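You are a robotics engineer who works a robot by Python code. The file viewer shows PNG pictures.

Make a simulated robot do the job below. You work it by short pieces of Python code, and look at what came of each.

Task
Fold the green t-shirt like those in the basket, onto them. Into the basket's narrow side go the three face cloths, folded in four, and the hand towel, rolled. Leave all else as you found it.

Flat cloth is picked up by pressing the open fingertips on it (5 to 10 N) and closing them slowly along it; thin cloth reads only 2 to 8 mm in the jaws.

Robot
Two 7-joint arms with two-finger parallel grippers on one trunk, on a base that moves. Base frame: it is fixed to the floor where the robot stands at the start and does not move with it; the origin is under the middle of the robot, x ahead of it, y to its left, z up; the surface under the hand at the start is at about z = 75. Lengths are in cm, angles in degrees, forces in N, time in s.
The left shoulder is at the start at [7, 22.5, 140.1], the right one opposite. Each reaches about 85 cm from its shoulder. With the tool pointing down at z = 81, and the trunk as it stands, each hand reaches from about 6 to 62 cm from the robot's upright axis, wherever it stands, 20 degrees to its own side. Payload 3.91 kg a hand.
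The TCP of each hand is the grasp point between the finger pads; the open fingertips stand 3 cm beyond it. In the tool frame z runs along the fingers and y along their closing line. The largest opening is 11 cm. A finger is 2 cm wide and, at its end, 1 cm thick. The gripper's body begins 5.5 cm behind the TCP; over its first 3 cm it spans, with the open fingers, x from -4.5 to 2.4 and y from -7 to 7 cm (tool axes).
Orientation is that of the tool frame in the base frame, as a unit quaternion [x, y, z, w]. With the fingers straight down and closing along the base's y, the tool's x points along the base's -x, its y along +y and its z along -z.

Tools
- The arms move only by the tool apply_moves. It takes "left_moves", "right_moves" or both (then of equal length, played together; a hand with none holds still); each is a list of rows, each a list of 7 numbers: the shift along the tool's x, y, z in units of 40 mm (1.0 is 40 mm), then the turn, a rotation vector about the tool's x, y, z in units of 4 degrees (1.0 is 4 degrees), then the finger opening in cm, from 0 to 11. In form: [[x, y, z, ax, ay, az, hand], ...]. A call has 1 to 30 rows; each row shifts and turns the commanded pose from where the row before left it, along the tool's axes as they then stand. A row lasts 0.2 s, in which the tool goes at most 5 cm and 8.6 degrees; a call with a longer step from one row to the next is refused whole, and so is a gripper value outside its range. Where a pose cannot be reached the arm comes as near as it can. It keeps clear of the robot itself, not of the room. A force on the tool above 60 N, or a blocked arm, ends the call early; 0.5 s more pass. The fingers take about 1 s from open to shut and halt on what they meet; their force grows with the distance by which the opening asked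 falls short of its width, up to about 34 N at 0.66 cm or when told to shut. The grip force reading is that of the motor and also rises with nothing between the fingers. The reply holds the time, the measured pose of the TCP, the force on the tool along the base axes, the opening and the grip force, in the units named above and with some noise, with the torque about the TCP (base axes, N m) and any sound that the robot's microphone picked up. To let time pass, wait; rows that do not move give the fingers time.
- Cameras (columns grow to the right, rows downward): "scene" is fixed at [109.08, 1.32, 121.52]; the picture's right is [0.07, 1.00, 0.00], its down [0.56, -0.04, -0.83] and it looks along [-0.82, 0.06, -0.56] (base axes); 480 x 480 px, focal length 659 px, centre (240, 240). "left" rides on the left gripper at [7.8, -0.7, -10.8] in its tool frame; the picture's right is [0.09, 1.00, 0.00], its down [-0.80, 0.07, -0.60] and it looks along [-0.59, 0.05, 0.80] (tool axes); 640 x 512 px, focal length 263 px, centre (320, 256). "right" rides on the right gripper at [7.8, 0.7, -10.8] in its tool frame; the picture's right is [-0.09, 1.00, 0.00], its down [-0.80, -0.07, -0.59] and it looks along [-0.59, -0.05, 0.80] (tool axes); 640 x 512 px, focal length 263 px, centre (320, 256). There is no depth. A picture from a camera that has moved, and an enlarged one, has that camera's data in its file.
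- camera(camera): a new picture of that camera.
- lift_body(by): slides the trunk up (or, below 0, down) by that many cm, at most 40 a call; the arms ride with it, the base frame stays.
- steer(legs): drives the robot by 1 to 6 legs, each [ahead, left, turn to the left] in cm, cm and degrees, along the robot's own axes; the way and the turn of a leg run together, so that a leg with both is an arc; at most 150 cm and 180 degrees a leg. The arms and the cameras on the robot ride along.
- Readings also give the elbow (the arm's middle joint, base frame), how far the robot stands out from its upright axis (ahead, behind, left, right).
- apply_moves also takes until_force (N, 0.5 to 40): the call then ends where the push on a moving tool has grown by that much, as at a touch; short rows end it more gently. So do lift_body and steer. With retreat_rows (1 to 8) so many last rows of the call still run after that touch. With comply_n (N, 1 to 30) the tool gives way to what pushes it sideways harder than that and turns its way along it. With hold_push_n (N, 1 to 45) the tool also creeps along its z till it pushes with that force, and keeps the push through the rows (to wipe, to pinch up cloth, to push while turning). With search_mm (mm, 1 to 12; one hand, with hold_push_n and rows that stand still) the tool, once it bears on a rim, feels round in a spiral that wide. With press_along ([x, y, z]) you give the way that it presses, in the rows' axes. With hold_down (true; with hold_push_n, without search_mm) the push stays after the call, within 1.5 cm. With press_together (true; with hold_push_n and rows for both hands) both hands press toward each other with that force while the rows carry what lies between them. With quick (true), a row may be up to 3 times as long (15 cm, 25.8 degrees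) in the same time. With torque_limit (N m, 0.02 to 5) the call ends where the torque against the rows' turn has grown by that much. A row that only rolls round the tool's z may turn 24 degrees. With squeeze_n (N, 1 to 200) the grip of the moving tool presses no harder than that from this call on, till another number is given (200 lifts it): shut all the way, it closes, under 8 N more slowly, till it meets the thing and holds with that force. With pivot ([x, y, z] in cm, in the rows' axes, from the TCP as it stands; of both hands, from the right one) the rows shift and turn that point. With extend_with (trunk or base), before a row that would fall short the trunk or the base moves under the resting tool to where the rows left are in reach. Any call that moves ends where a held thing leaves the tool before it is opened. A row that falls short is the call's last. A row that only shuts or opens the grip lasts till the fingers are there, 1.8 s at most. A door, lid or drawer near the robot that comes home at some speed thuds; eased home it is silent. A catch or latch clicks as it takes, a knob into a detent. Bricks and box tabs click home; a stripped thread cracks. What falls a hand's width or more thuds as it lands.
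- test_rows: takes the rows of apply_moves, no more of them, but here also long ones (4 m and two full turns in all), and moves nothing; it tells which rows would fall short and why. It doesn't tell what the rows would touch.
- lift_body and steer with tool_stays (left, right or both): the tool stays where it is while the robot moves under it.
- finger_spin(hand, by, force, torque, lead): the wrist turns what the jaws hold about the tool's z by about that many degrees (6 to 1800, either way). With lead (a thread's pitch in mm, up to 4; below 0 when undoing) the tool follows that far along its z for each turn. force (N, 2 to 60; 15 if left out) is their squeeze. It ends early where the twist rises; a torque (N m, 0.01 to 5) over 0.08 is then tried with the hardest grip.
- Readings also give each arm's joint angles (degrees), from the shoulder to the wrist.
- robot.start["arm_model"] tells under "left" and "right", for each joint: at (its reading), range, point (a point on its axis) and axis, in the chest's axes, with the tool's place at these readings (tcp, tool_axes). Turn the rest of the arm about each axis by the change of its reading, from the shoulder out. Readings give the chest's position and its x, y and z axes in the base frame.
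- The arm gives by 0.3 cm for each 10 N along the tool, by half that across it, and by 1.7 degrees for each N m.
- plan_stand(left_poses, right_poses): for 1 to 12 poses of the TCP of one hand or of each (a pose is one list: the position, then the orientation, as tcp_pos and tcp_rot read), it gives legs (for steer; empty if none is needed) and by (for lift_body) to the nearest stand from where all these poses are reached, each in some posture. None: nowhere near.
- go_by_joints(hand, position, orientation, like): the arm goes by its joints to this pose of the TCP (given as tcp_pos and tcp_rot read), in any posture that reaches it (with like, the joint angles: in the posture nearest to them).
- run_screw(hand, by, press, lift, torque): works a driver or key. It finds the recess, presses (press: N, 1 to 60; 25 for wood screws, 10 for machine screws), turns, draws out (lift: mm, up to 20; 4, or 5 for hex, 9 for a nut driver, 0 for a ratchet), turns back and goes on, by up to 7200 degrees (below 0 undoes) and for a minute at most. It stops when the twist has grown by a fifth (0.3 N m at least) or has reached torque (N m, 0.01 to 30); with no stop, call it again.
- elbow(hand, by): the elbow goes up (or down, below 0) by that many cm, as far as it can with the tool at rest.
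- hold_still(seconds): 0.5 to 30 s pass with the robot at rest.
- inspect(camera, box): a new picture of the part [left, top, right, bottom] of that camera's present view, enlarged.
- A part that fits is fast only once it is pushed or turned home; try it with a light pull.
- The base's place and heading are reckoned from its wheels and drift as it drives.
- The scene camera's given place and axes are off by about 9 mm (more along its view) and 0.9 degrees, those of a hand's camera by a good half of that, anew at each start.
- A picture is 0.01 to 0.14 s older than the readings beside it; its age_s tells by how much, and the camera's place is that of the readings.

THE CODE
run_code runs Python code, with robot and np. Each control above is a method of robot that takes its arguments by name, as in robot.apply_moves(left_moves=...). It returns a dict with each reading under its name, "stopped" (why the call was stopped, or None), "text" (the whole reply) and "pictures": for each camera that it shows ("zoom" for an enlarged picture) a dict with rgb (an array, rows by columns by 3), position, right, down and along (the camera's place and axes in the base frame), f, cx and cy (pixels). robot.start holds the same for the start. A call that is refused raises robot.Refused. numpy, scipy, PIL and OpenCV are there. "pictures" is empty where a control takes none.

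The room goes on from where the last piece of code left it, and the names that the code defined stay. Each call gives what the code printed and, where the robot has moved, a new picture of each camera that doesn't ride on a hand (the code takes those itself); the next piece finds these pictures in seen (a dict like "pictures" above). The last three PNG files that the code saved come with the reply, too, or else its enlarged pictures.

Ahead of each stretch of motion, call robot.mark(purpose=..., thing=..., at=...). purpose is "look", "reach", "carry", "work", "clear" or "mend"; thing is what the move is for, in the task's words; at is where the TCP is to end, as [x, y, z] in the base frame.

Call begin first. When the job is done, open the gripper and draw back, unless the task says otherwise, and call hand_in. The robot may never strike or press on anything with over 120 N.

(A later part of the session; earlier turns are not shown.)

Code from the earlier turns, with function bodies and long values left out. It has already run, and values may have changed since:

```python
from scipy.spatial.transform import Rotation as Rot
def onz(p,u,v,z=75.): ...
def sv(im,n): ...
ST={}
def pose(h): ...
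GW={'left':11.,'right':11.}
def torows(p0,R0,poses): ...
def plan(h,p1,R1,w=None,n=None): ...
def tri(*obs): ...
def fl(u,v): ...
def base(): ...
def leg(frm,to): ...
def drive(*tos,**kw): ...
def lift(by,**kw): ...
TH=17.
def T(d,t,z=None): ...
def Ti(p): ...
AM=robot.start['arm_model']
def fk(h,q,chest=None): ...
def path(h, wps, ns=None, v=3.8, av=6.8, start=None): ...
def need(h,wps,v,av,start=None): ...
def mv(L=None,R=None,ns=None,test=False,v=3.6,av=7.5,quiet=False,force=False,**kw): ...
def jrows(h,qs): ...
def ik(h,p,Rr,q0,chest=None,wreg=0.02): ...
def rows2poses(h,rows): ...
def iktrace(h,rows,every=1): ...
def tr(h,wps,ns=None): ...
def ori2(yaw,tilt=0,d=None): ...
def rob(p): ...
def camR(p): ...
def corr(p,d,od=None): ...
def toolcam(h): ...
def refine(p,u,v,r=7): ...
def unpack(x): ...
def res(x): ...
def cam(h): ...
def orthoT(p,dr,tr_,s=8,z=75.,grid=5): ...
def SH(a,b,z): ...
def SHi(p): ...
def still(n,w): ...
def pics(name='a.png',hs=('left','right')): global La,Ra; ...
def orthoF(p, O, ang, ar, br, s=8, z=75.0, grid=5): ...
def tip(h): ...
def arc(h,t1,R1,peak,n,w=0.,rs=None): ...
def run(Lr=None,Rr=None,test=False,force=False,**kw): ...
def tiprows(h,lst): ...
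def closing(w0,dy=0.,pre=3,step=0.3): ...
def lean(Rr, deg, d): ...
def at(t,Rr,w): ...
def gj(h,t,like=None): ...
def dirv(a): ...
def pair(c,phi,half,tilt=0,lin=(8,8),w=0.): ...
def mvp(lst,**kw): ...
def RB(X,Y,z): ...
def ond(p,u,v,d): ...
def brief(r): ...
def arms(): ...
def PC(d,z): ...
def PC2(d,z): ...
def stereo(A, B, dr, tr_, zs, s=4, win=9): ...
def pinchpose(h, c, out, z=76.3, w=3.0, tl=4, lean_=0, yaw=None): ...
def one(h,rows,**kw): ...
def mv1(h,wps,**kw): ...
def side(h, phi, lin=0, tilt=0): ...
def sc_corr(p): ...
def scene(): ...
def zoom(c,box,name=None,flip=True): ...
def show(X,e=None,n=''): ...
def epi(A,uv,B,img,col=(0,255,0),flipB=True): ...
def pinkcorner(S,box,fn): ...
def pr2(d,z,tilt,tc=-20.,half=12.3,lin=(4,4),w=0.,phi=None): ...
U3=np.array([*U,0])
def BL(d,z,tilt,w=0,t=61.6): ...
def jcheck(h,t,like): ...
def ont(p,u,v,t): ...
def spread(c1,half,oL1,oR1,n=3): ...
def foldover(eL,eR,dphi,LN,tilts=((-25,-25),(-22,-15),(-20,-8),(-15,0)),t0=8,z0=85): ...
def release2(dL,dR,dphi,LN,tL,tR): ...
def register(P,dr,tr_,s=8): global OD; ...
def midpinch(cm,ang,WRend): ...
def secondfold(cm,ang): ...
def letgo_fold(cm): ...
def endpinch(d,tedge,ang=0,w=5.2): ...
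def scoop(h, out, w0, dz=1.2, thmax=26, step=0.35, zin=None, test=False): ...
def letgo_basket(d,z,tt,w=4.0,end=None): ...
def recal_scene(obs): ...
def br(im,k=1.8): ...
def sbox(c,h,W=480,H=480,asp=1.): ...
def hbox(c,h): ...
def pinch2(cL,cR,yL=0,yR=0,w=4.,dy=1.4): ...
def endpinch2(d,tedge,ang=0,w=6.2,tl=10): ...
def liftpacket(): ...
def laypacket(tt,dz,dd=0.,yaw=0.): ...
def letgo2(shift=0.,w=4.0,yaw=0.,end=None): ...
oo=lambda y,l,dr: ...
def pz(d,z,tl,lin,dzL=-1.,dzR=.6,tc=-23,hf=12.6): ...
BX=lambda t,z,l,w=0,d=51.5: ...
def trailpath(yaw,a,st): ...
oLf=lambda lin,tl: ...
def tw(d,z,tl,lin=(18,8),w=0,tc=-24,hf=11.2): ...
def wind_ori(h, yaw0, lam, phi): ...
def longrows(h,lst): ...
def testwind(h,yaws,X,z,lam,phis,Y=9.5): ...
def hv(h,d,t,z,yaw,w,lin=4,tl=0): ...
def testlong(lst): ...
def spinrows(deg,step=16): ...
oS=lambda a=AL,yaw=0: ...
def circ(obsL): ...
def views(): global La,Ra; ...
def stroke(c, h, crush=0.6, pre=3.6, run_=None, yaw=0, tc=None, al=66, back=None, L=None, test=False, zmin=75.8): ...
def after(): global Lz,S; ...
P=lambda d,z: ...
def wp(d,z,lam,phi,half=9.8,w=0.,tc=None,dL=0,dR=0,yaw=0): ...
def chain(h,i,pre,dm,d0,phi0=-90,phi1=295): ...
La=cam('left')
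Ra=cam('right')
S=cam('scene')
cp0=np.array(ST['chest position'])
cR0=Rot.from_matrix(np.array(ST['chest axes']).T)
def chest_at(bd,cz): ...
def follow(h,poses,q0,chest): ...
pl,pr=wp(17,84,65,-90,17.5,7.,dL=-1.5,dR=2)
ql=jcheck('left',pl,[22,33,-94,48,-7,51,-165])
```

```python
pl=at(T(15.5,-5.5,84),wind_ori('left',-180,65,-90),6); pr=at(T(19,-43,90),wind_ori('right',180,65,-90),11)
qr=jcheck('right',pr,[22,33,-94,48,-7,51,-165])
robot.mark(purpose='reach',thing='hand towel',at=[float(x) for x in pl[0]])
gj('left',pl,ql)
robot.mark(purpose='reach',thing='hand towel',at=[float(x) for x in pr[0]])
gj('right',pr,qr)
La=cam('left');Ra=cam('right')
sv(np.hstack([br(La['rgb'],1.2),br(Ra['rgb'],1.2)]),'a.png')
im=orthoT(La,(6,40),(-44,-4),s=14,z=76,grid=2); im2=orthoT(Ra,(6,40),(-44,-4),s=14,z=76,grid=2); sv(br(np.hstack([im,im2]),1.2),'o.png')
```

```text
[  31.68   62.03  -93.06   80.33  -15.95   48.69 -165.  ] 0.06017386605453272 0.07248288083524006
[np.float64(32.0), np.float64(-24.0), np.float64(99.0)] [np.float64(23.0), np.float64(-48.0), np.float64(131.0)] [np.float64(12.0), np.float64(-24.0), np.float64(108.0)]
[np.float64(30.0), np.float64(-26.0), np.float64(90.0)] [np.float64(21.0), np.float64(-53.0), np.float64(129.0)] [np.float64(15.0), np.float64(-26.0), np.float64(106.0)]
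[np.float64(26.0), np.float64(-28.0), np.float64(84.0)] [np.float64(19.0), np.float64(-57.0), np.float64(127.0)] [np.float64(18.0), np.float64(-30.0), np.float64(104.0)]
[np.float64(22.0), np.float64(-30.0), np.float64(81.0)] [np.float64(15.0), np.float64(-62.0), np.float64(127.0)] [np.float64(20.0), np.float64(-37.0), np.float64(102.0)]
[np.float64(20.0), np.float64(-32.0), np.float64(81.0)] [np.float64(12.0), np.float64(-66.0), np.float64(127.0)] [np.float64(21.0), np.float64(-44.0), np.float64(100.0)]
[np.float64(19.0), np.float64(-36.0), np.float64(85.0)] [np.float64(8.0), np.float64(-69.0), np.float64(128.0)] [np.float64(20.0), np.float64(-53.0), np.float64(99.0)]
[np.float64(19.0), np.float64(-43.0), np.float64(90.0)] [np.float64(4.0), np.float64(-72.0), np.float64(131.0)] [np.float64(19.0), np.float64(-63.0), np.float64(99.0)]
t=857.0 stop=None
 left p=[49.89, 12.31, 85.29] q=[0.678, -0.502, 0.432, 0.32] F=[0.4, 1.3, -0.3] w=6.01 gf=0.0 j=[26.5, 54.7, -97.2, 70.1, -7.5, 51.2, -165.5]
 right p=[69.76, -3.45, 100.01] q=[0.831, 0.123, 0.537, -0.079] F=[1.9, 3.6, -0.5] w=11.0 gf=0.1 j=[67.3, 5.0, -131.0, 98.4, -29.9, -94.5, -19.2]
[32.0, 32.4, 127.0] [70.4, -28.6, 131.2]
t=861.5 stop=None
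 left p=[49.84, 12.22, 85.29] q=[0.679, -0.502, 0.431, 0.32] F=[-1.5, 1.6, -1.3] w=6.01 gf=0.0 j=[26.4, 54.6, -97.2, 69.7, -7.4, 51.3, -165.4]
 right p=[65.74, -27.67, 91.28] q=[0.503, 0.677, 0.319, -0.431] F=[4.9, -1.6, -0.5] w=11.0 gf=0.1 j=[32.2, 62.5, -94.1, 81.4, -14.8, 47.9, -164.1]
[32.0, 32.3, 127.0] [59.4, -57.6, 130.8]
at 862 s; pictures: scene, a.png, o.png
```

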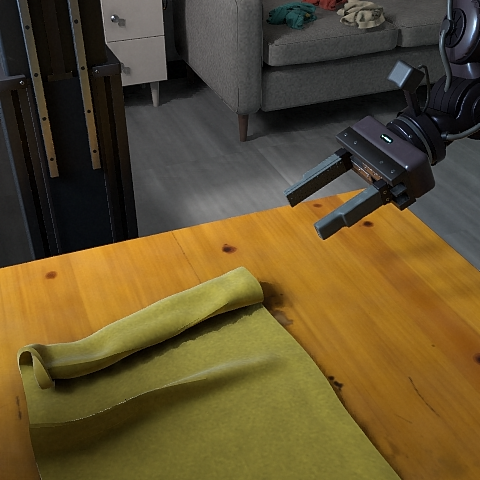

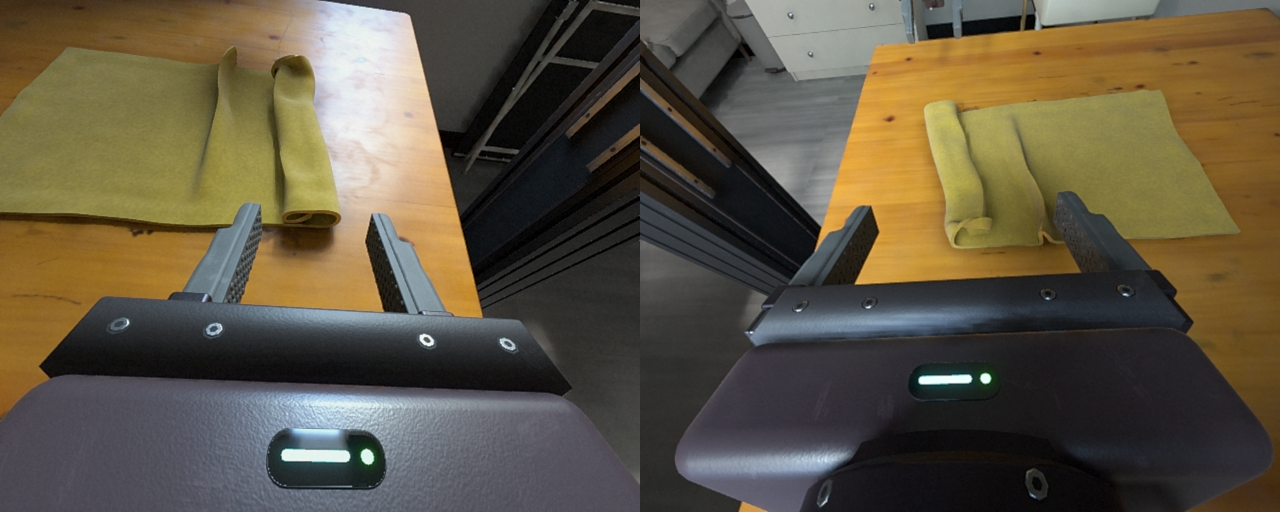

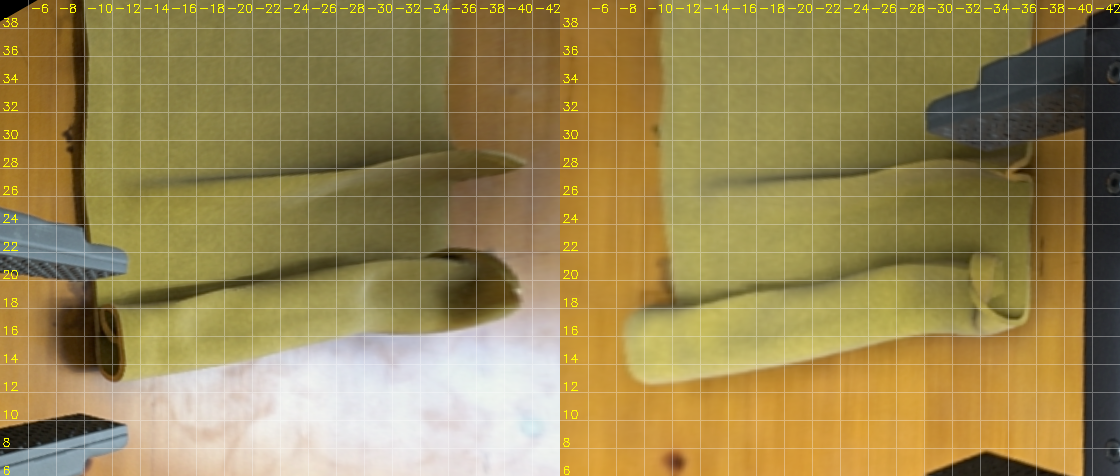

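```python
ZL=zoom('left',hbox((305,190),60),flip=False); ZR=zoom('right',hbox((335,222),45),flip=False)
sv(br(ZL['rgb'],1.3),'zl.png'); sv(br(ZR['rgb'],1.3),'zr.png'); print(ZL['rgb'].shape)
```

```text
(512, 640, 3)
at 862 s; pictures: zl.png, zr.png
```

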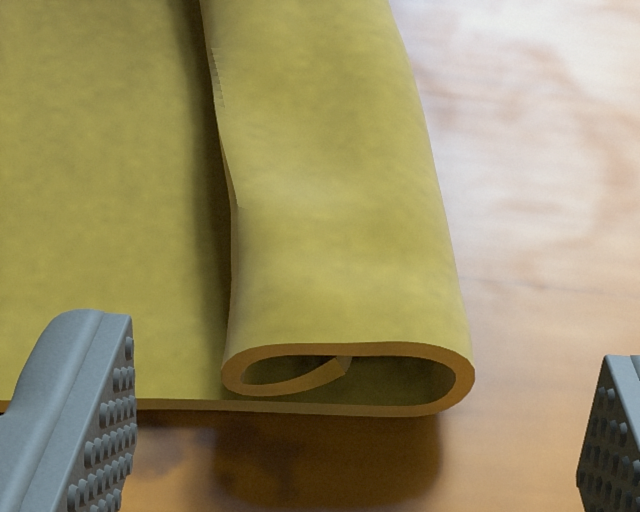

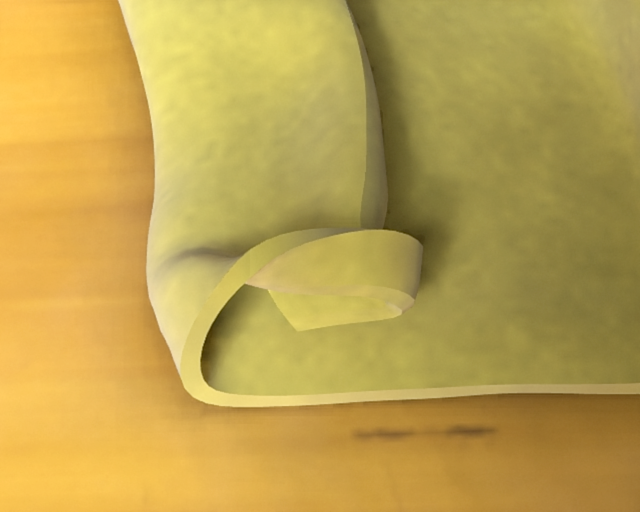

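```python
OL=lambda lam,phi=-90: wind_ori('left',-180,lam,phi); OR=lambda lam,phi=-90: wind_ori('right',180,lam,phi)
GW['left']=6;GW['right']=11
L=[at(T(16,-13.2,79.3),OL(64),7.5),at(T(16,-15.6,76.4),OL(64),7.5)]
R=[at(T(19.1,-34.4,80),OR(64),7.8),at(T(19.1,-32,76.4),OR(64),7.8)]
robot.mark(purpose='reach',thing='hand towel',at=[float(x) for x in L[-1][0]])
mv(L,R,ns=[5,3])
arms()
La=cam('left');Ra=cam('right')
sv(np.hstack([br(La['rgb'][:340],1.2),br(Ra['rgb'][:340],1.2)]),'a.png')
```

```text
t=864.2 stop=None
 left p=[53.36, 2.93, 77.72] q=[0.68, -0.505, 0.427, 0.316] F=[-1.9, 2.1, -1.7] w=7.52 gf=0.0 j=[24.8, 32.3, -104.3, 49.7, 5.5, 48.6, -155.6]
 right p=[62.66, -17.1, 77.69] q=[0.504, 0.681, 0.315, -0.428] F=[5.2, -3.2, -0.6] w=7.78 gf=0.1 j=[25.9, 28.8, -99.5, 44.9, -2.5, 50.3, -159.4]
left [[7.0, 13.0, 120], [14.0, 7.0, 93], [16.0, 4.0, 86], [16.0, -1.0, 84]] tip [ 16.08 -15.5 ] 76.4
right [[8.0, -60.0, 119], [17.0, -54.0, 93], [19.0, -52.0, 86], [19.0, -47.0, 84]] tip [ 19.12 -31.97] 76.4
at 864 s; pictures: scene, a.png
```

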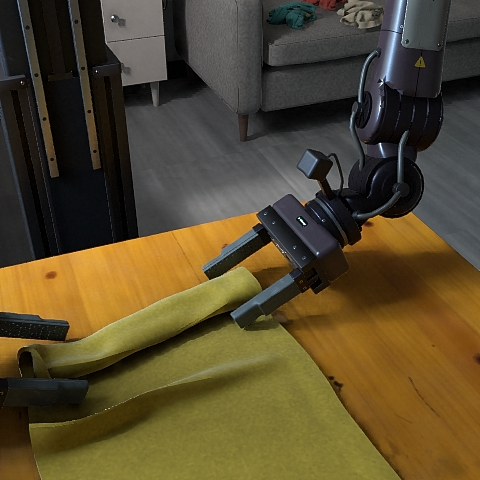

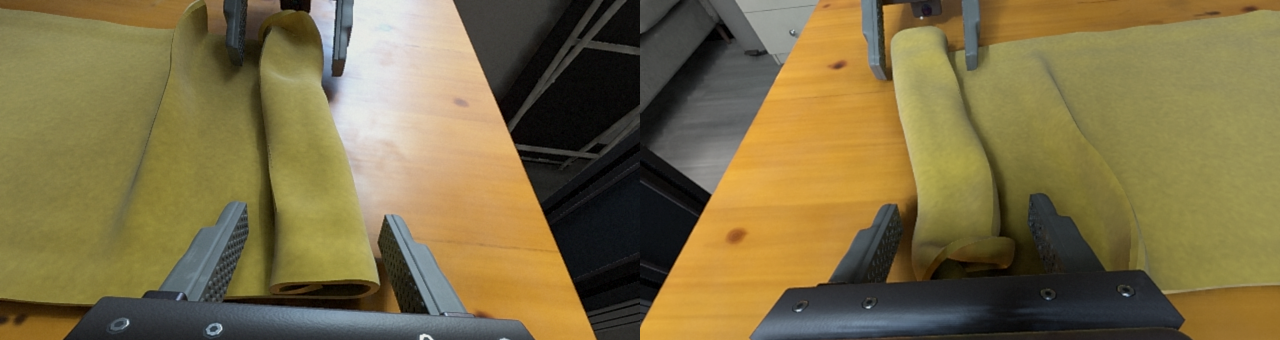

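```python
def squeeze2(dL=-1.8,dR=-1.8,n=9,wend=1.5):
    out=[]
    for h,dd in(('left',dL),('right',dR)):
        t0=tip(h); R0=pose(h)[1]; w0=GW[h]
        lst=[(t0+U3*dd*max(0,k-1)/n,R0,float(w0+(wend-w0)*min(1,k/n)) if k<=n else 0.) for k in range(1,n+2)]
        out.append(tiprows(h,lst)+still(3,0.))
    return out
robot.mark(purpose='work',thing='hand towel',at=[float(x) for x in pose('left')[0]-1.8*U3])
a,b=squeeze2(); run(a,b,squeeze_n=30)
La=cam('left');Ra=cam('right')
sv(np.hstack([br(La['rgb'][:340],1.2),br(Ra['rgb'][:340],1.2)]),'a.png')
Z=zoom('scene',sbox((150,320),150),flip=False); sv(br(Z['rgb'],1.3),'z.png')
```

```text
t=867.3 stop=None
 left p=[51.69, 2.4, 77.71] q=[0.681, -0.505, 0.427, 0.313] F=[1.8, 0.7, 0.2] w=0.73 gf=28.9 j=[23.5, 33.8, -104.6, 52.5, 6.8, 46.8, -156.5]
 right p=[60.96, -17.58, 77.79] q=[0.502, 0.681, 0.319, -0.427] F=[7.0, 0.8, 0.9] w=1.13 gf=26.4 j=[24.5, 30.8, -99.6, 48.3, -1.2, 48.7, -160.2]
at 867 s; pictures: scene, a.png, z.png
```

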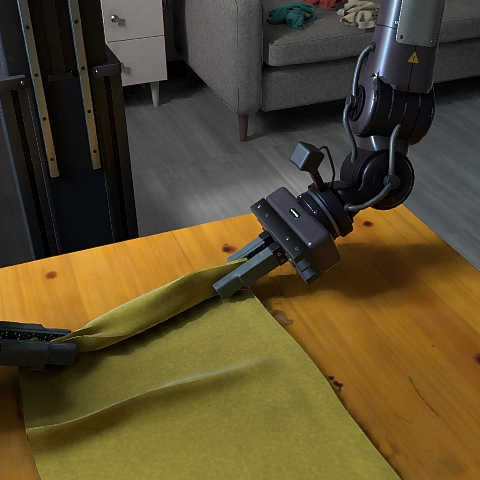

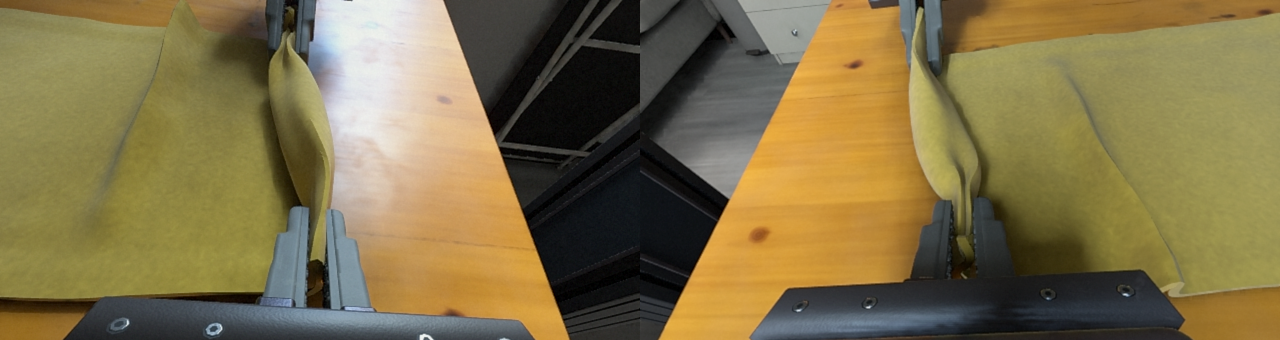

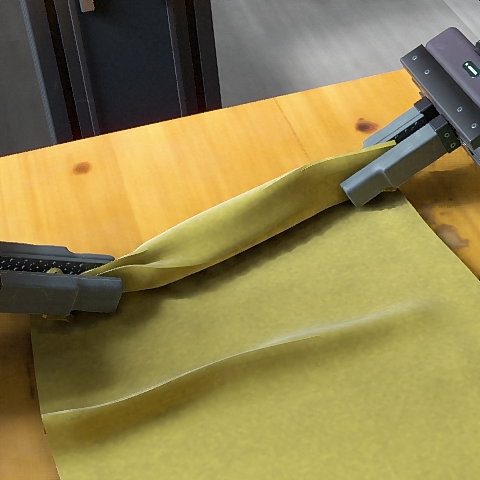

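```python
TC=-23.75
lst=[wp(14.6,81.5,72,-90,8.3),wp(17,89,88,-75,8.3)]
robot.mark(purpose='work',thing='hand towel',at=[float(x) for x in lst[-1][0][0]])
full=lst+[wp(17,89,88,p,8.3) for p in np.linspace(-30,305,9)]+[wp(14,83,76,300,8.3),wp(12,78,62,285,8.3)]
testlong(full)
mvp(lst,ns=[5,6])
La=cam('left');Ra=cam('right')
sv(np.hstack([br(La['rgb'][:400],1.2),br(Ra['rgb'][:400],1.2)]),'a.png')
```

```text
every row is in reach
t=870.2 stop=None
 left p=[54.19, 3.47, 89.21] q=[0.63, -0.348, 0.499, 0.483] F=[-1.2, -0.3, -3.2] w=0.7 gf=28.4 j=[22.3, 42.2, -93.4, 62.3, 5.0, 68.0, -140.4]
 right p=[60.7, -17.98, 89.08] q=[-0.501, -0.519, -0.332, 0.607] F=[6.5, -1.0, -2.2] w=1.08 gf=23.9 j=[22.4, 41.4, -92.9, 62.7, 2.5, 66.6, -142.0]
at 870 s; pictures: scene, a.png
```

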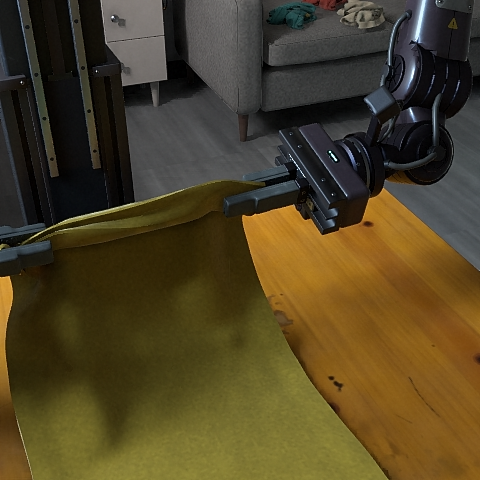

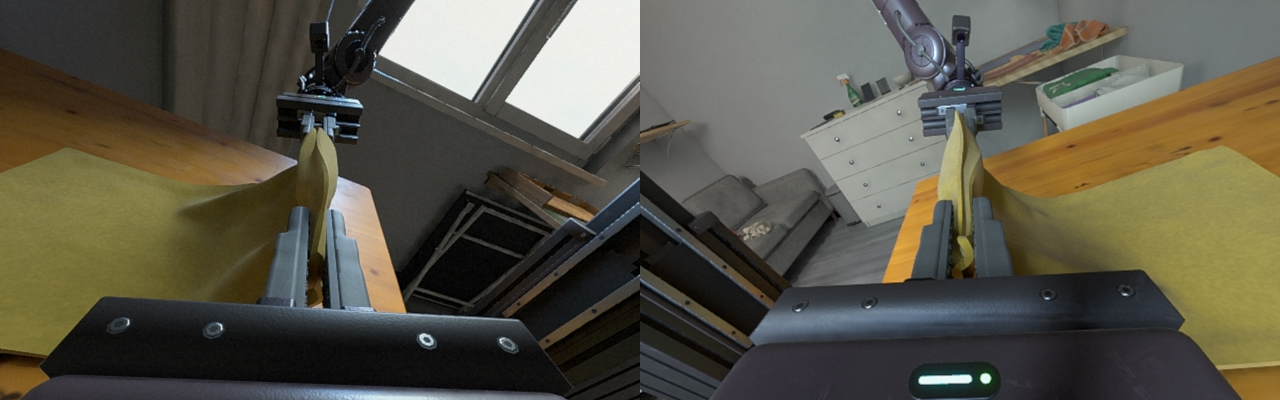

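```python
robot.mark(purpose='work',thing='hand towel',at=[float(x) for x in pose('left')[0]])
run(*spinrows(192))
La=cam('left');Ra=cam('right')
sv(np.hstack([br(La['rgb'][:400],1.4),br(Ra['rgb'][:400],1.4)]),'a.png')
```

```text
t=873.3 stop=None
 left p=[54.12, 3.56, 89.12] q=[0.28, 0.662, -0.533, 0.447] F=[-0.1, 2.0, -1.2] w=0.64 gf=29.7 j=[16.1, 30.8, -60.1, 43.3, -69.4, 61.8, -8.2]
 right p=[60.69, -18.03, 89.02] q=[-0.464, 0.553, 0.638, 0.269] F=[3.8, -0.4, -1.7] w=0.9 gf=34.2 j=[15.1, 30.0, -57.8, 44.4, -69.1, 58.8, -7.5]
at 873 s; pictures: scene, a.png
```

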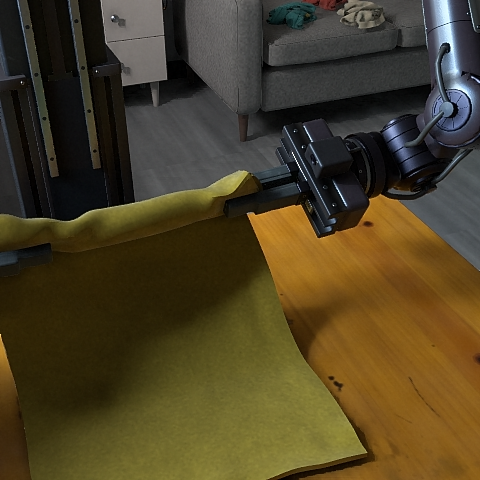

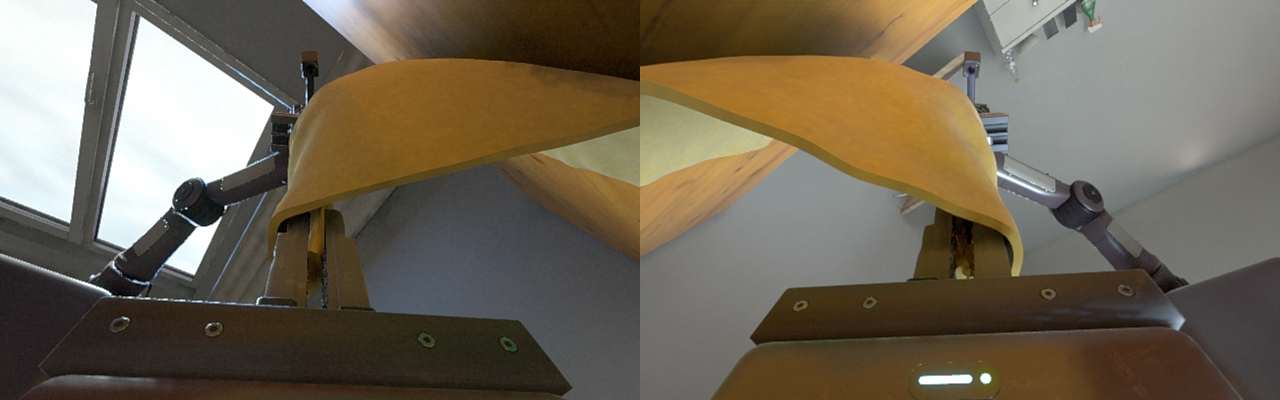

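```python
run(*spinrows(188))
La=cam('left');Ra=cam('right')
sv(np.hstack([br(La['rgb'][:400],1.4),br(Ra['rgb'][:400],1.4)]),'a.png')
Z=zoom('scene',sbox((170,290),170),flip=False); sv(br(Z['rgb'],1.4),'z.png')
```

```text
t=876.3 stop=None
 left p=[54.26, 3.57, 89.06] q=[0.678, -0.233, 0.406, 0.566] F=[0.2, 0.0, -0.5] w=0.6 gf=27.9 j=[18.0, 27.6, -59.3, 36.8, -77.4, 61.3, 172.3]
 right p=[60.76, -18.08, 88.97] q=[-0.584, -0.423, -0.226, 0.655] F=[5.9, 0.0, -2.9] w=0.83 gf=33.5 j=[15.3, 26.9, -52.6, 38.5, -78.1, 55.1, 172.4]
at 876 s; pictures: scene, a.png, z.png
```

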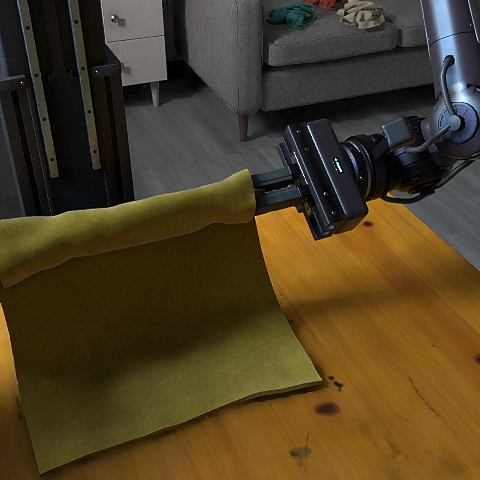

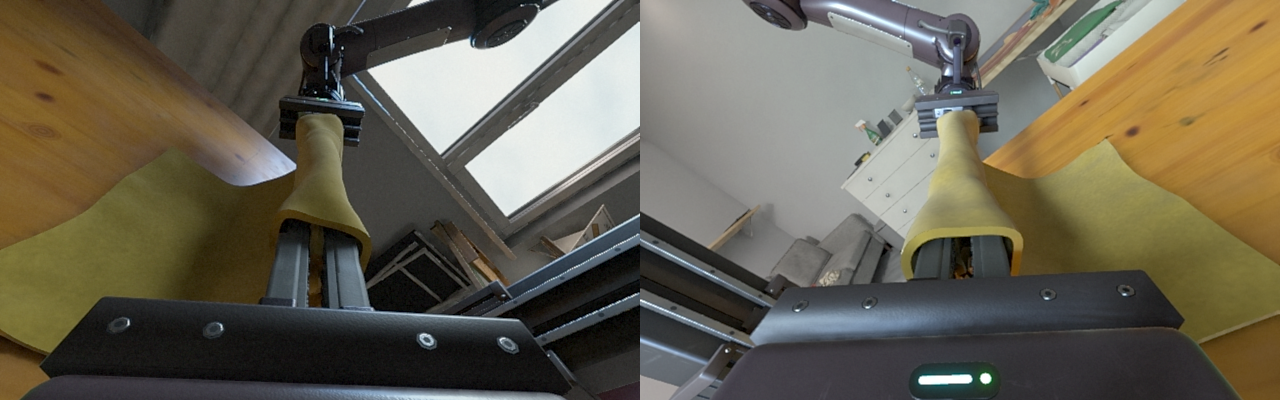

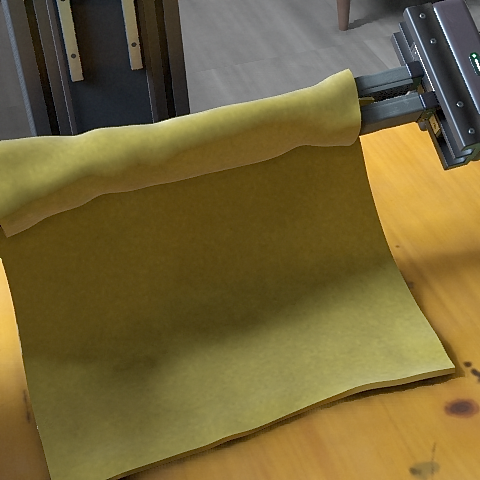

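```python
for p,u,v,n in [(La,177,149,'L far corner'),(La,40,350,'L near corner?'),(Ra,1109-640,140,'R far corner'),(Ra,639,305,'R near')]:
    show(onz(p,u,v,75.3),n=n)
S=scene()
for u,v in [(323,380),(40,473)]: show(onz(S,u,v,75.3),n='scene')
```

```text
L far corner d,t,z= [ 29.5 -37.6  75.3] None
L near corner? d,t,z= [ 25.1 -10.6  75.3] None
R far corner d,t,z= [ 30.9 -10.8  75.3] None
R near d,t,z= [ 28.4 -36.8  75.3] None
scene d,t,z= [ 28.9 -11.1  75.3] None
scene d,t,z= [ 29.9 -37.4  75.3] None
at 876 s; pictures: none, as the robot has not moved
```

```python
lst=[wp(13.8,83.5,77,300,8.3),wp(11.7,77.9,64,286,8.3)]
robot.mark(purpose='work',thing='hand towel',at=[float(x) for x in lst[-1][0][0]])
mvp(lst,ns=[5,6])
La=cam('left');Ra=cam('right')
sv(np.hstack([br(La['rgb'][:400],1.4),br(Ra['rgb'][:400],1.4)]),'a.png')
Z=zoom('scene',sbox((170,310),170),flip=False); sv(br(Z['rgb'],1.4),'z.png')
```

```text
t=879.0 stop=None
 left p=[49.05, 1.66, 79.33] q=[0.745, -0.405, 0.378, 0.371] F=[-0.5, -0.7, -1.0] w=0.6 gf=28.0 j=[-0.8, 25.8, -34.0, 47.1, -63.2, 22.5, 157.8]
 right p=[55.46, -19.35, 79.37] q=[0.594, 0.605, 0.248, -0.468] F=[5.0, -0.5, 0.4] w=0.83 gf=33.9 j=[-0.5, 25.0, -34.2, 47.6, -63.0, 21.2, 158.7]
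at 879 s; pictures: scene, a.png, z.png
```

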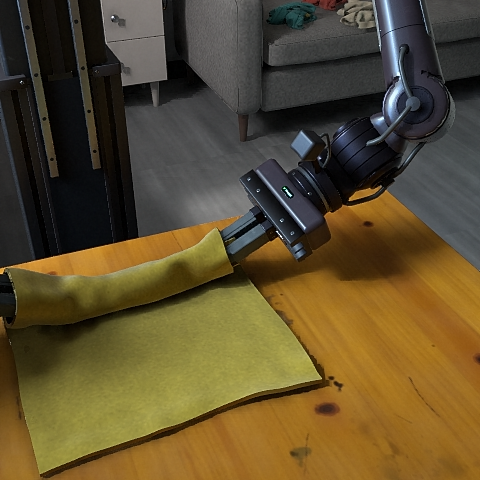

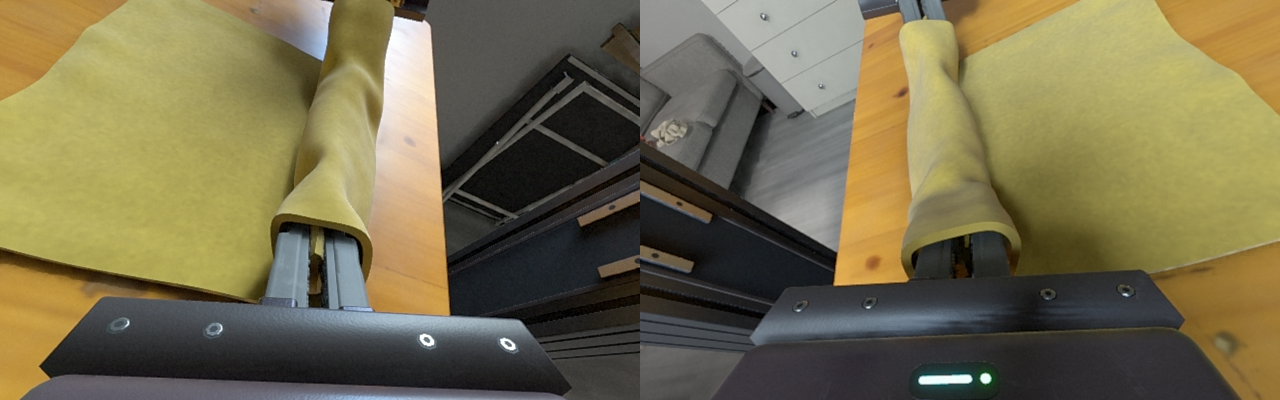

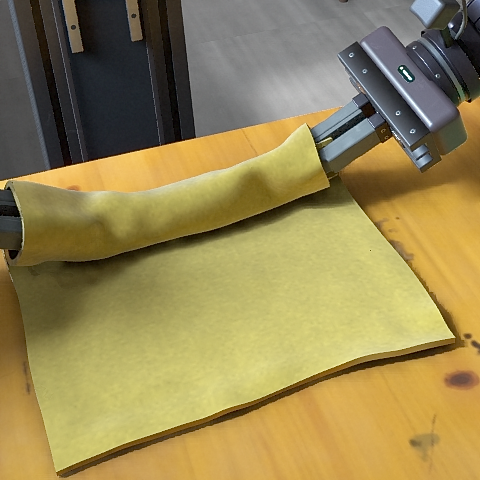

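```python
def slideout(d,z,lam,phi,h0,h1,wL,wR,n=8,dz=0.3):
    a=still(3,wL); b=still(3,wR)
    ps=[wp(d,z+dz*k/n,lam,phi,h0+(h1-h0)*k/n) for k in range(1,n+1)]
    a+=torows(*pose('left'),[(p[0][0],p[0][1],wL) for p in ps]); b+=torows(*pose('right'),[(p[1][0],p[1][1],wR) for p in ps])
    return a,b
robot.mark(purpose='clear',thing='hand towel',at=[float(x) for x in wp(11.7,78.2,64,286,16)[0][0]])
run(*slideout(11.7,77.9,64,286,8.3,16,1.3,1.45))
La=cam('left');Ra=cam('right')
sv(np.hstack([br(La['rgb'][:400],1.4),br(Ra['rgb'][:400],1.4)]),'a.png')
Z=zoom('scene',sbox((170,310),170),flip=False); sv(br(Z['rgb'],1.4),'z.png')
```

```text
t=882.6 stop=None
 left p=[46.83, 9.09, 79.42] q=[0.747, -0.404, 0.378, 0.368] F=[-0.5, 1.0, -0.3] w=1.3 gf=0.1 j=[5.5, 30.4, -39.1, 35.7, -69.8, 32.1, 150.9]
 right p=[57.93, -26.74, 79.41] q=[0.593, 0.606, 0.255, -0.465] F=[5.1, -2.2, -0.7] w=1.47 gf=2.0 j=[5.4, 29.7, -38.9, 36.2, -69.4, 31.4, 151.1]
at 883 s; pictures: scene, a.png, z.png
```

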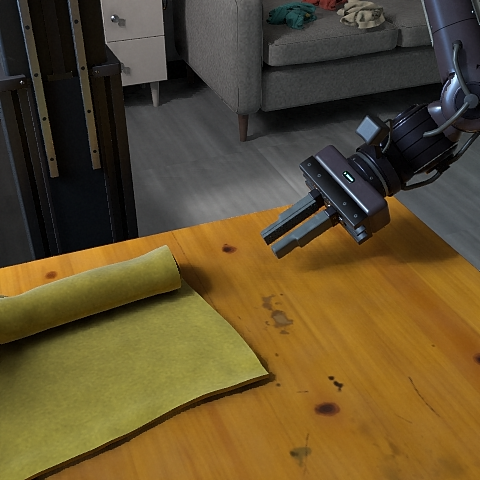

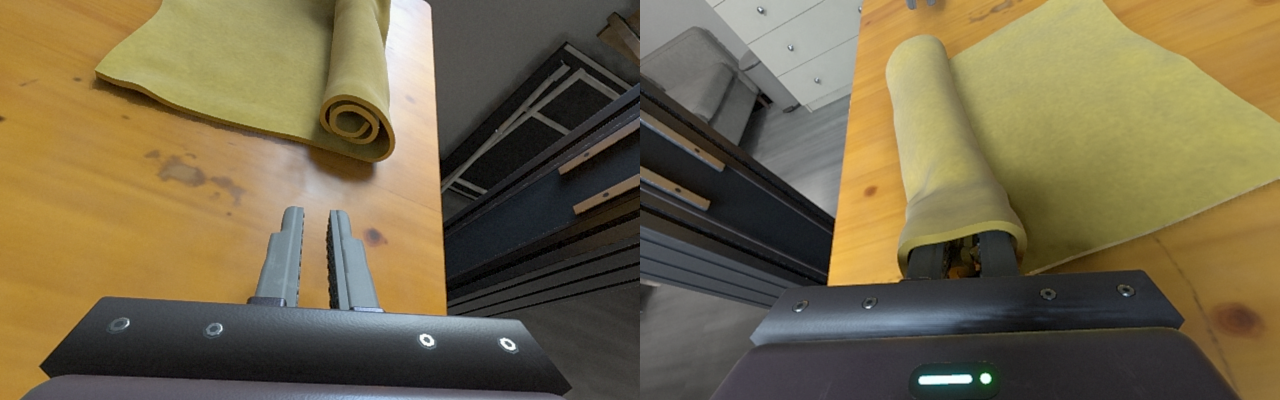

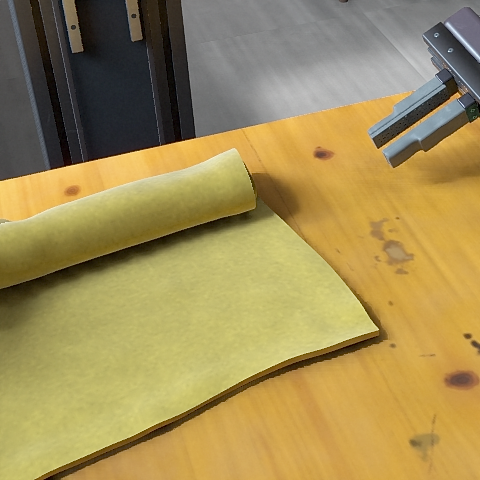

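```python
ZL=zoom('left',hbox((355,120),55),flip=False); ZR=zoom('right',hbox((320,235),60),flip=False)
sv(br(ZL['rgb'],1.3),'zl.png'); sv(br(ZR['rgb'],1.8),'zr.png')
for u,v in [(365,160),(300,138),(200,108),(97,75)]: show(onz(La,u,v,75.1))
im=orthoT(La,(4,36),(-50,-10),s=14,z=77,grid=2); im2=orthoT(Ra,(4,36),(-50,-10),s=14,z=77,grid=2); sv(br(np.hstack([im,im2]),1.2),'o.png')
```

```text
d,t,z= [  7.9 -17.9  75.1] None
 d,t,z= [ 13.8 -17.3  75.1] None
 d,t,z= [ 21.3 -16.2  75.1] None
 d,t,z= [ 27.7 -15.4  75.1] None
at 883 s; pictures: zl.png, zr.png, o.png
```

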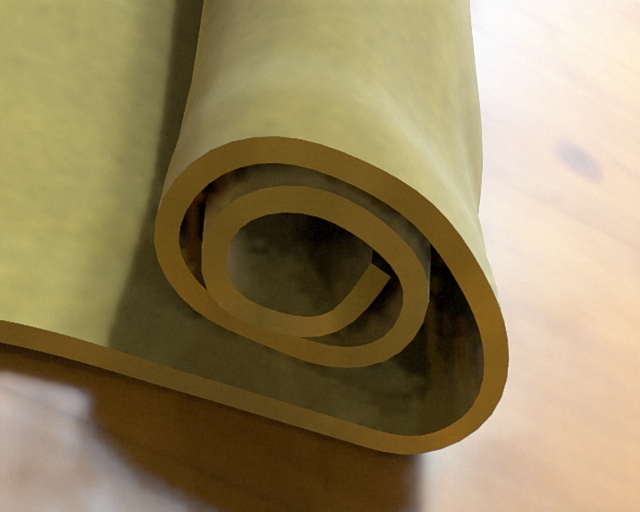

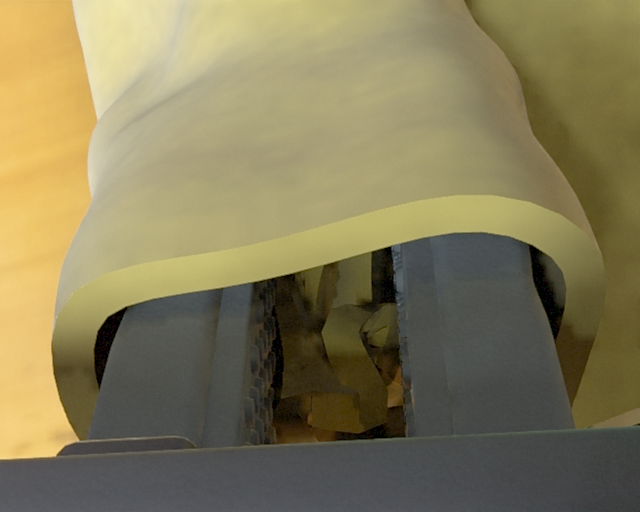

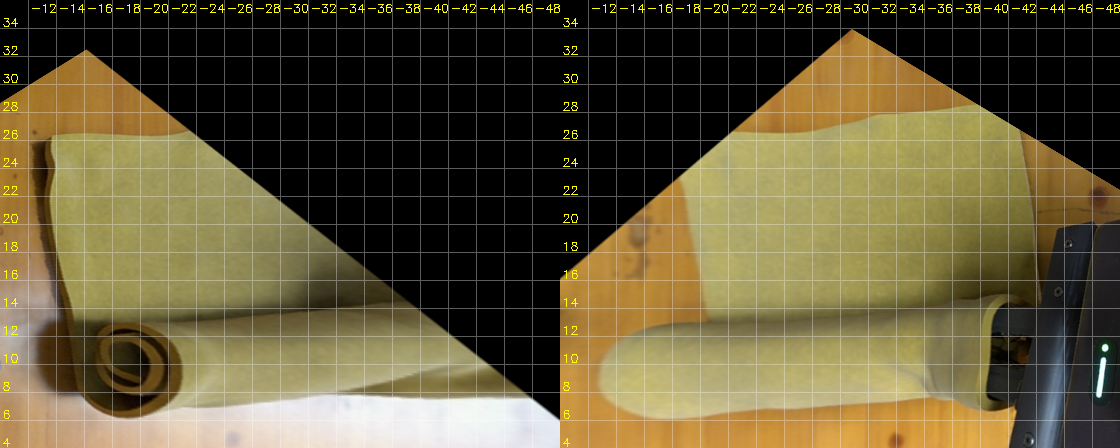

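```python
def rewind(h,up,phi0,approach,w,ns=(4,3),lam=64,test=False):
    O=OL if h=='left' else OR
    w0=GW[h]
    a=path(h,[at(up,O(lam,phi0-22),w0)],[3])
    deg=phi0-22+90; n=int(np.ceil(deg/23.8)); s=1 if h=='left' else -1
    a+=[[0,0,0,0,0,s*deg/n/4,float(w0+(w-w0)*(k+1)/n)] for k in range(n)]
    st=at(up,O(lam,-90),w); g=GW[h]; GW[h]=w
    a+=path(h,[at(p,O(lam,-90),w) for p in approach],list(ns),start=st[:2]); GW[h]=g
    return a
a=rewind('left',T(12.5,-9,82.8),286,[T(9.9,-19.5,80.3),T(9.8,-22.7,76.7)],8.6)
print(len(a)); ok=one('left',a,test=True)
if ok:
    robot.mark(purpose='reach',thing='hand towel',at=[float(x) for x in at(T(9.8,-22.7,76.7),OL(64),0)[0]])
    one('left',a); arms()
    La=cam('left');Ra=cam('right')
    sv(np.hstack([br(La['rgb'][:400],1.4),br(Ra['rgb'][:400],1.4)]),'a.png')
```

```text
25
every row is in reach
t=888.7 stop=None
 left p=[49.5, -5.77, 78.14] q=[0.682, -0.504, 0.424, 0.317] F=[-0.9, 0.7, -0.7] w=8.6 gf=0.1 j=[24.8, 29.4, -115.9, 59.3, 18.4, 35.0, -149.1]
 right p=[57.94, -26.77, 79.41] q=[0.593, 0.605, 0.256, -0.465] F=[4.8, -3.1, -0.5] w=1.47 gf=2.0 j=[5.4, 29.7, -38.9, 36.3, -69.4, 31.4, 151.1]
left [[6.0, 11.0, 119], [7.0, 1.0, 93], [10.0, -3.0, 87], [10.0, -8.0, 84]] tip [  9.84 -22.69] 76.8
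right [[-0.0, -61.0, 118], [14.0, -64.0, 93], [11.0, -60.0, 88], [11.0, -55.0, 85]] tip [ 11.79 -39.84] 78.1
at 889 s; pictures: scene, a.png
```

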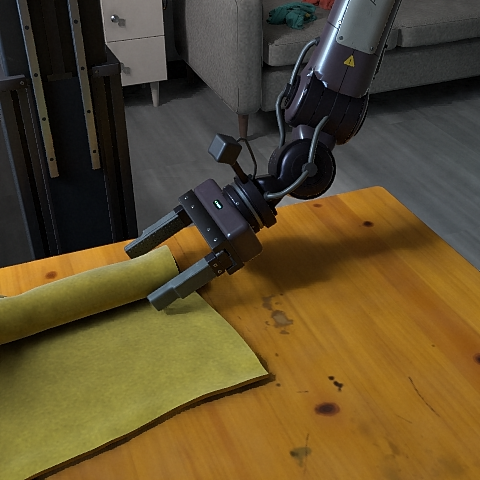

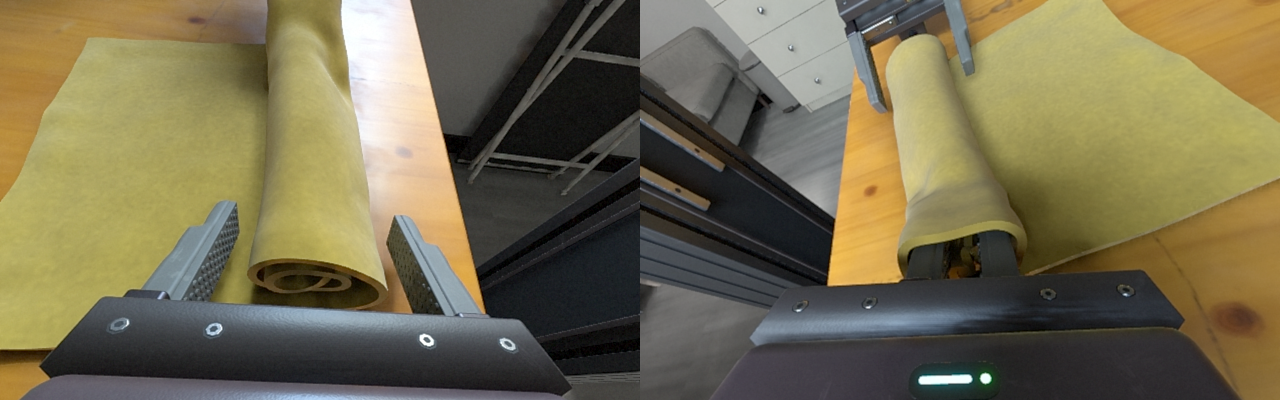

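```python
def squeeze1(h,dd=-0.5,n=9,wend=2.):
    t0=tip(h); R0=pose(h)[1]; w0=GW[h]
    lst=[(t0+U3*dd*max(0,k-1)/n,R0,float(w0+(wend-w0)*min(1,k/n)) if k<=n else 0.) for k in range(1,n+2)]
    return tiprows(h,lst)+still(3,0.)
robot.mark(purpose='work',thing='hand towel',at=[float(x) for x in at(T(10.6,-15.2,77),OL(64),0)[0]])
a=squeeze1('left',-0.3); b=still(len(a)-4,1.47)+still(4,1.85)
run(a,b)
La=cam('left');Ra=cam('right')
sv(np.hstack([br(La['rgb'][:400],1.4),br(Ra['rgb'][:400],1.4)]),'a.png')
```

```text
t=893.3 stop=None
 left p=[49.24, -5.84, 78.13] q=[0.681, -0.502, 0.428, 0.318] F=[-1.8, 0.7, 0.6] w=1.4 gf=26.0 j=[24.3, 29.4, -115.7, 59.0, 18.9, 35.4, -149.2]
 right p=[57.92, -26.76, 79.43] q=[0.593, 0.605, 0.256, -0.466] F=[4.7, -2.8, -1.1] w=1.86 gf=0.0 j=[5.4, 29.7, -38.9, 36.3, -69.5, 31.4, 151.1]
at 893 s; pictures: scene, a.png
```

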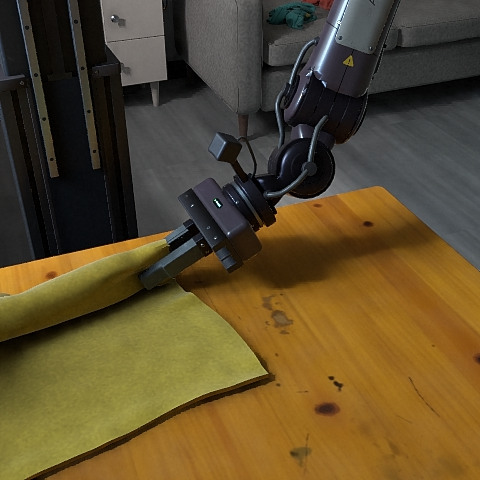

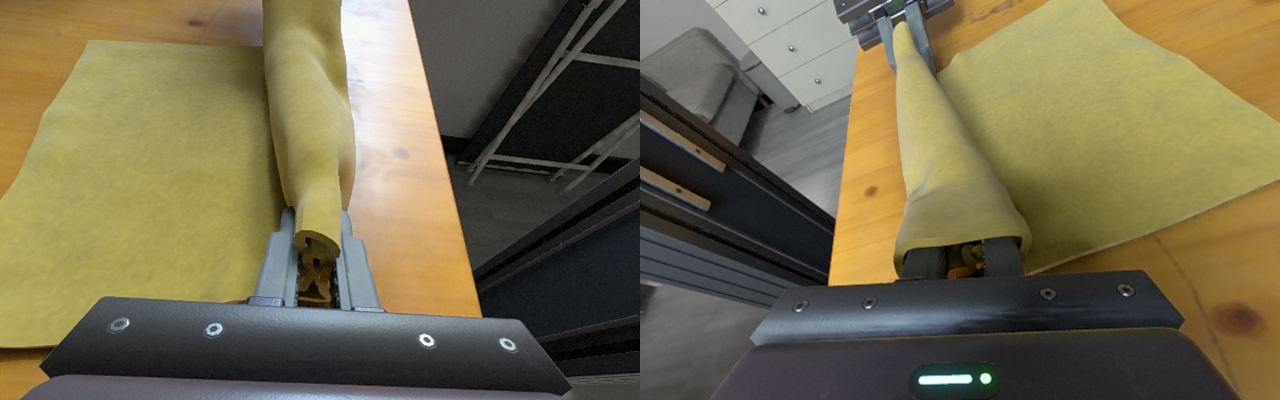

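```python
t0=tip('left'); t1=T(10.0,-15.0,77.0); R0=pose('left')[1]
a=tiprows('left',[(t0+(t1-t0)*k/9,R0,0.) for k in range(1,10)])
run(a,still(9,1.55))
La=cam('left');Ra=cam('right')
sv(np.hstack([br(La['rgb'][:400],1.4),br(Ra['rgb'][:400],1.4)]),'a.png')
```

```text
t=896.0 stop=None
 left p=[47.39, 1.67, 78.32] q=[0.681, -0.504, 0.427, 0.316] F=[0.3, -0.8, 0.0] w=1.39 gf=25.6 j=[24.5, 36.4, -116.0, 58.0, 20.8, 42.9, -148.9]
 right p=[57.97, -26.8, 79.41] q=[0.593, 0.605, 0.256, -0.465] F=[3.8, -3.4, -0.3] w=1.46 gf=0.1 j=[5.7, 29.6, -39.2, 35.8, -69.6, 31.7, 151.0]
at 896 s; pictures: scene, a.png
```

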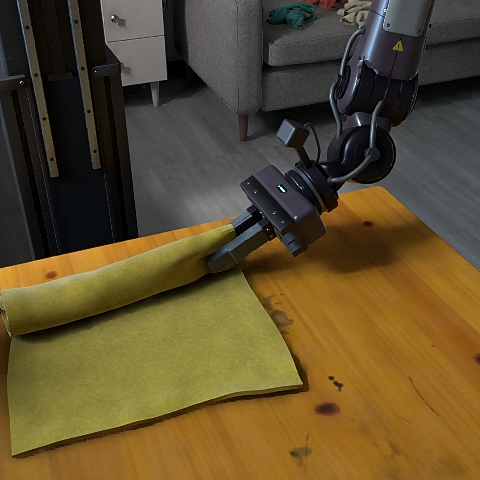

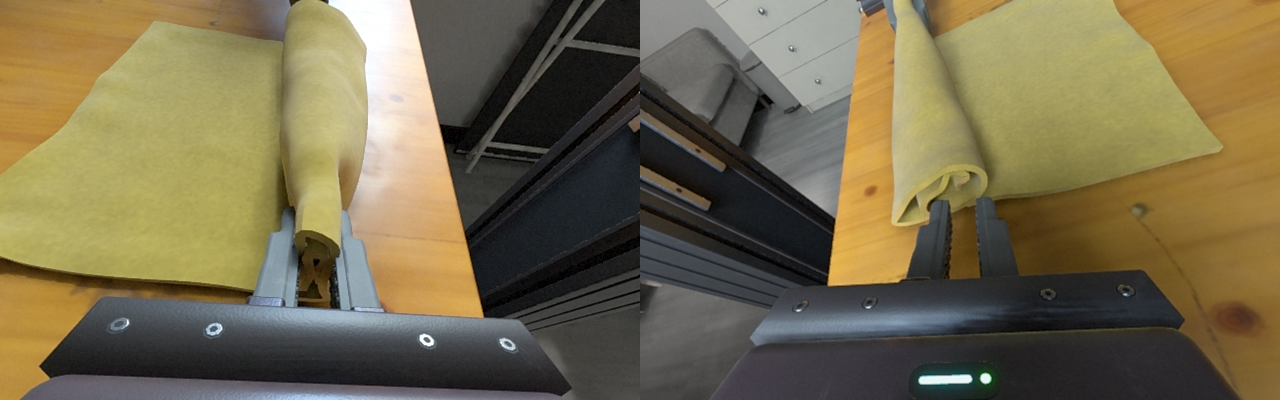

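```python
ZR=zoom('right',hbox((300,190),60),flip=False); sv(br(ZR['rgb'],1.4),'zr.png')
for u,v in [(258,226),(350,198),(450,176),(582,150),(470,0)]: show(onz(Ra,u,v,75.1))
for u,v in [(155,21),(0,258),(250,290)]: show(onz(La,u,v,75.1))
im=orthoT(La,(2,34),(-44,-6),s=14,z=77.2,grid=2); im2=orthoT(Ra,(2,34),(-44,-6),s=14,z=77.2,grid=2); sv(br(np.hstack([im,im2]),1.2),'o.png')
```

```text
d,t,z= [  5.8 -36.8  75.1] None
 d,t,z= [ 13.5 -37.   75.1] None
 d,t,z= [ 20.3 -38.   75.1] None
 d,t,z= [ 27.3 -39.1  75.1] None
 d,t,z= [ 28.8 -19.2  75.1] None
 d,t,z= [ 27.5 -39.6  75.1] None
 d,t,z= [ 27.  -12.3  75.1] None
 d,t,z= [ 13.4 -11.3  75.1] None
at 896 s; pictures: zr.png, o.png
```

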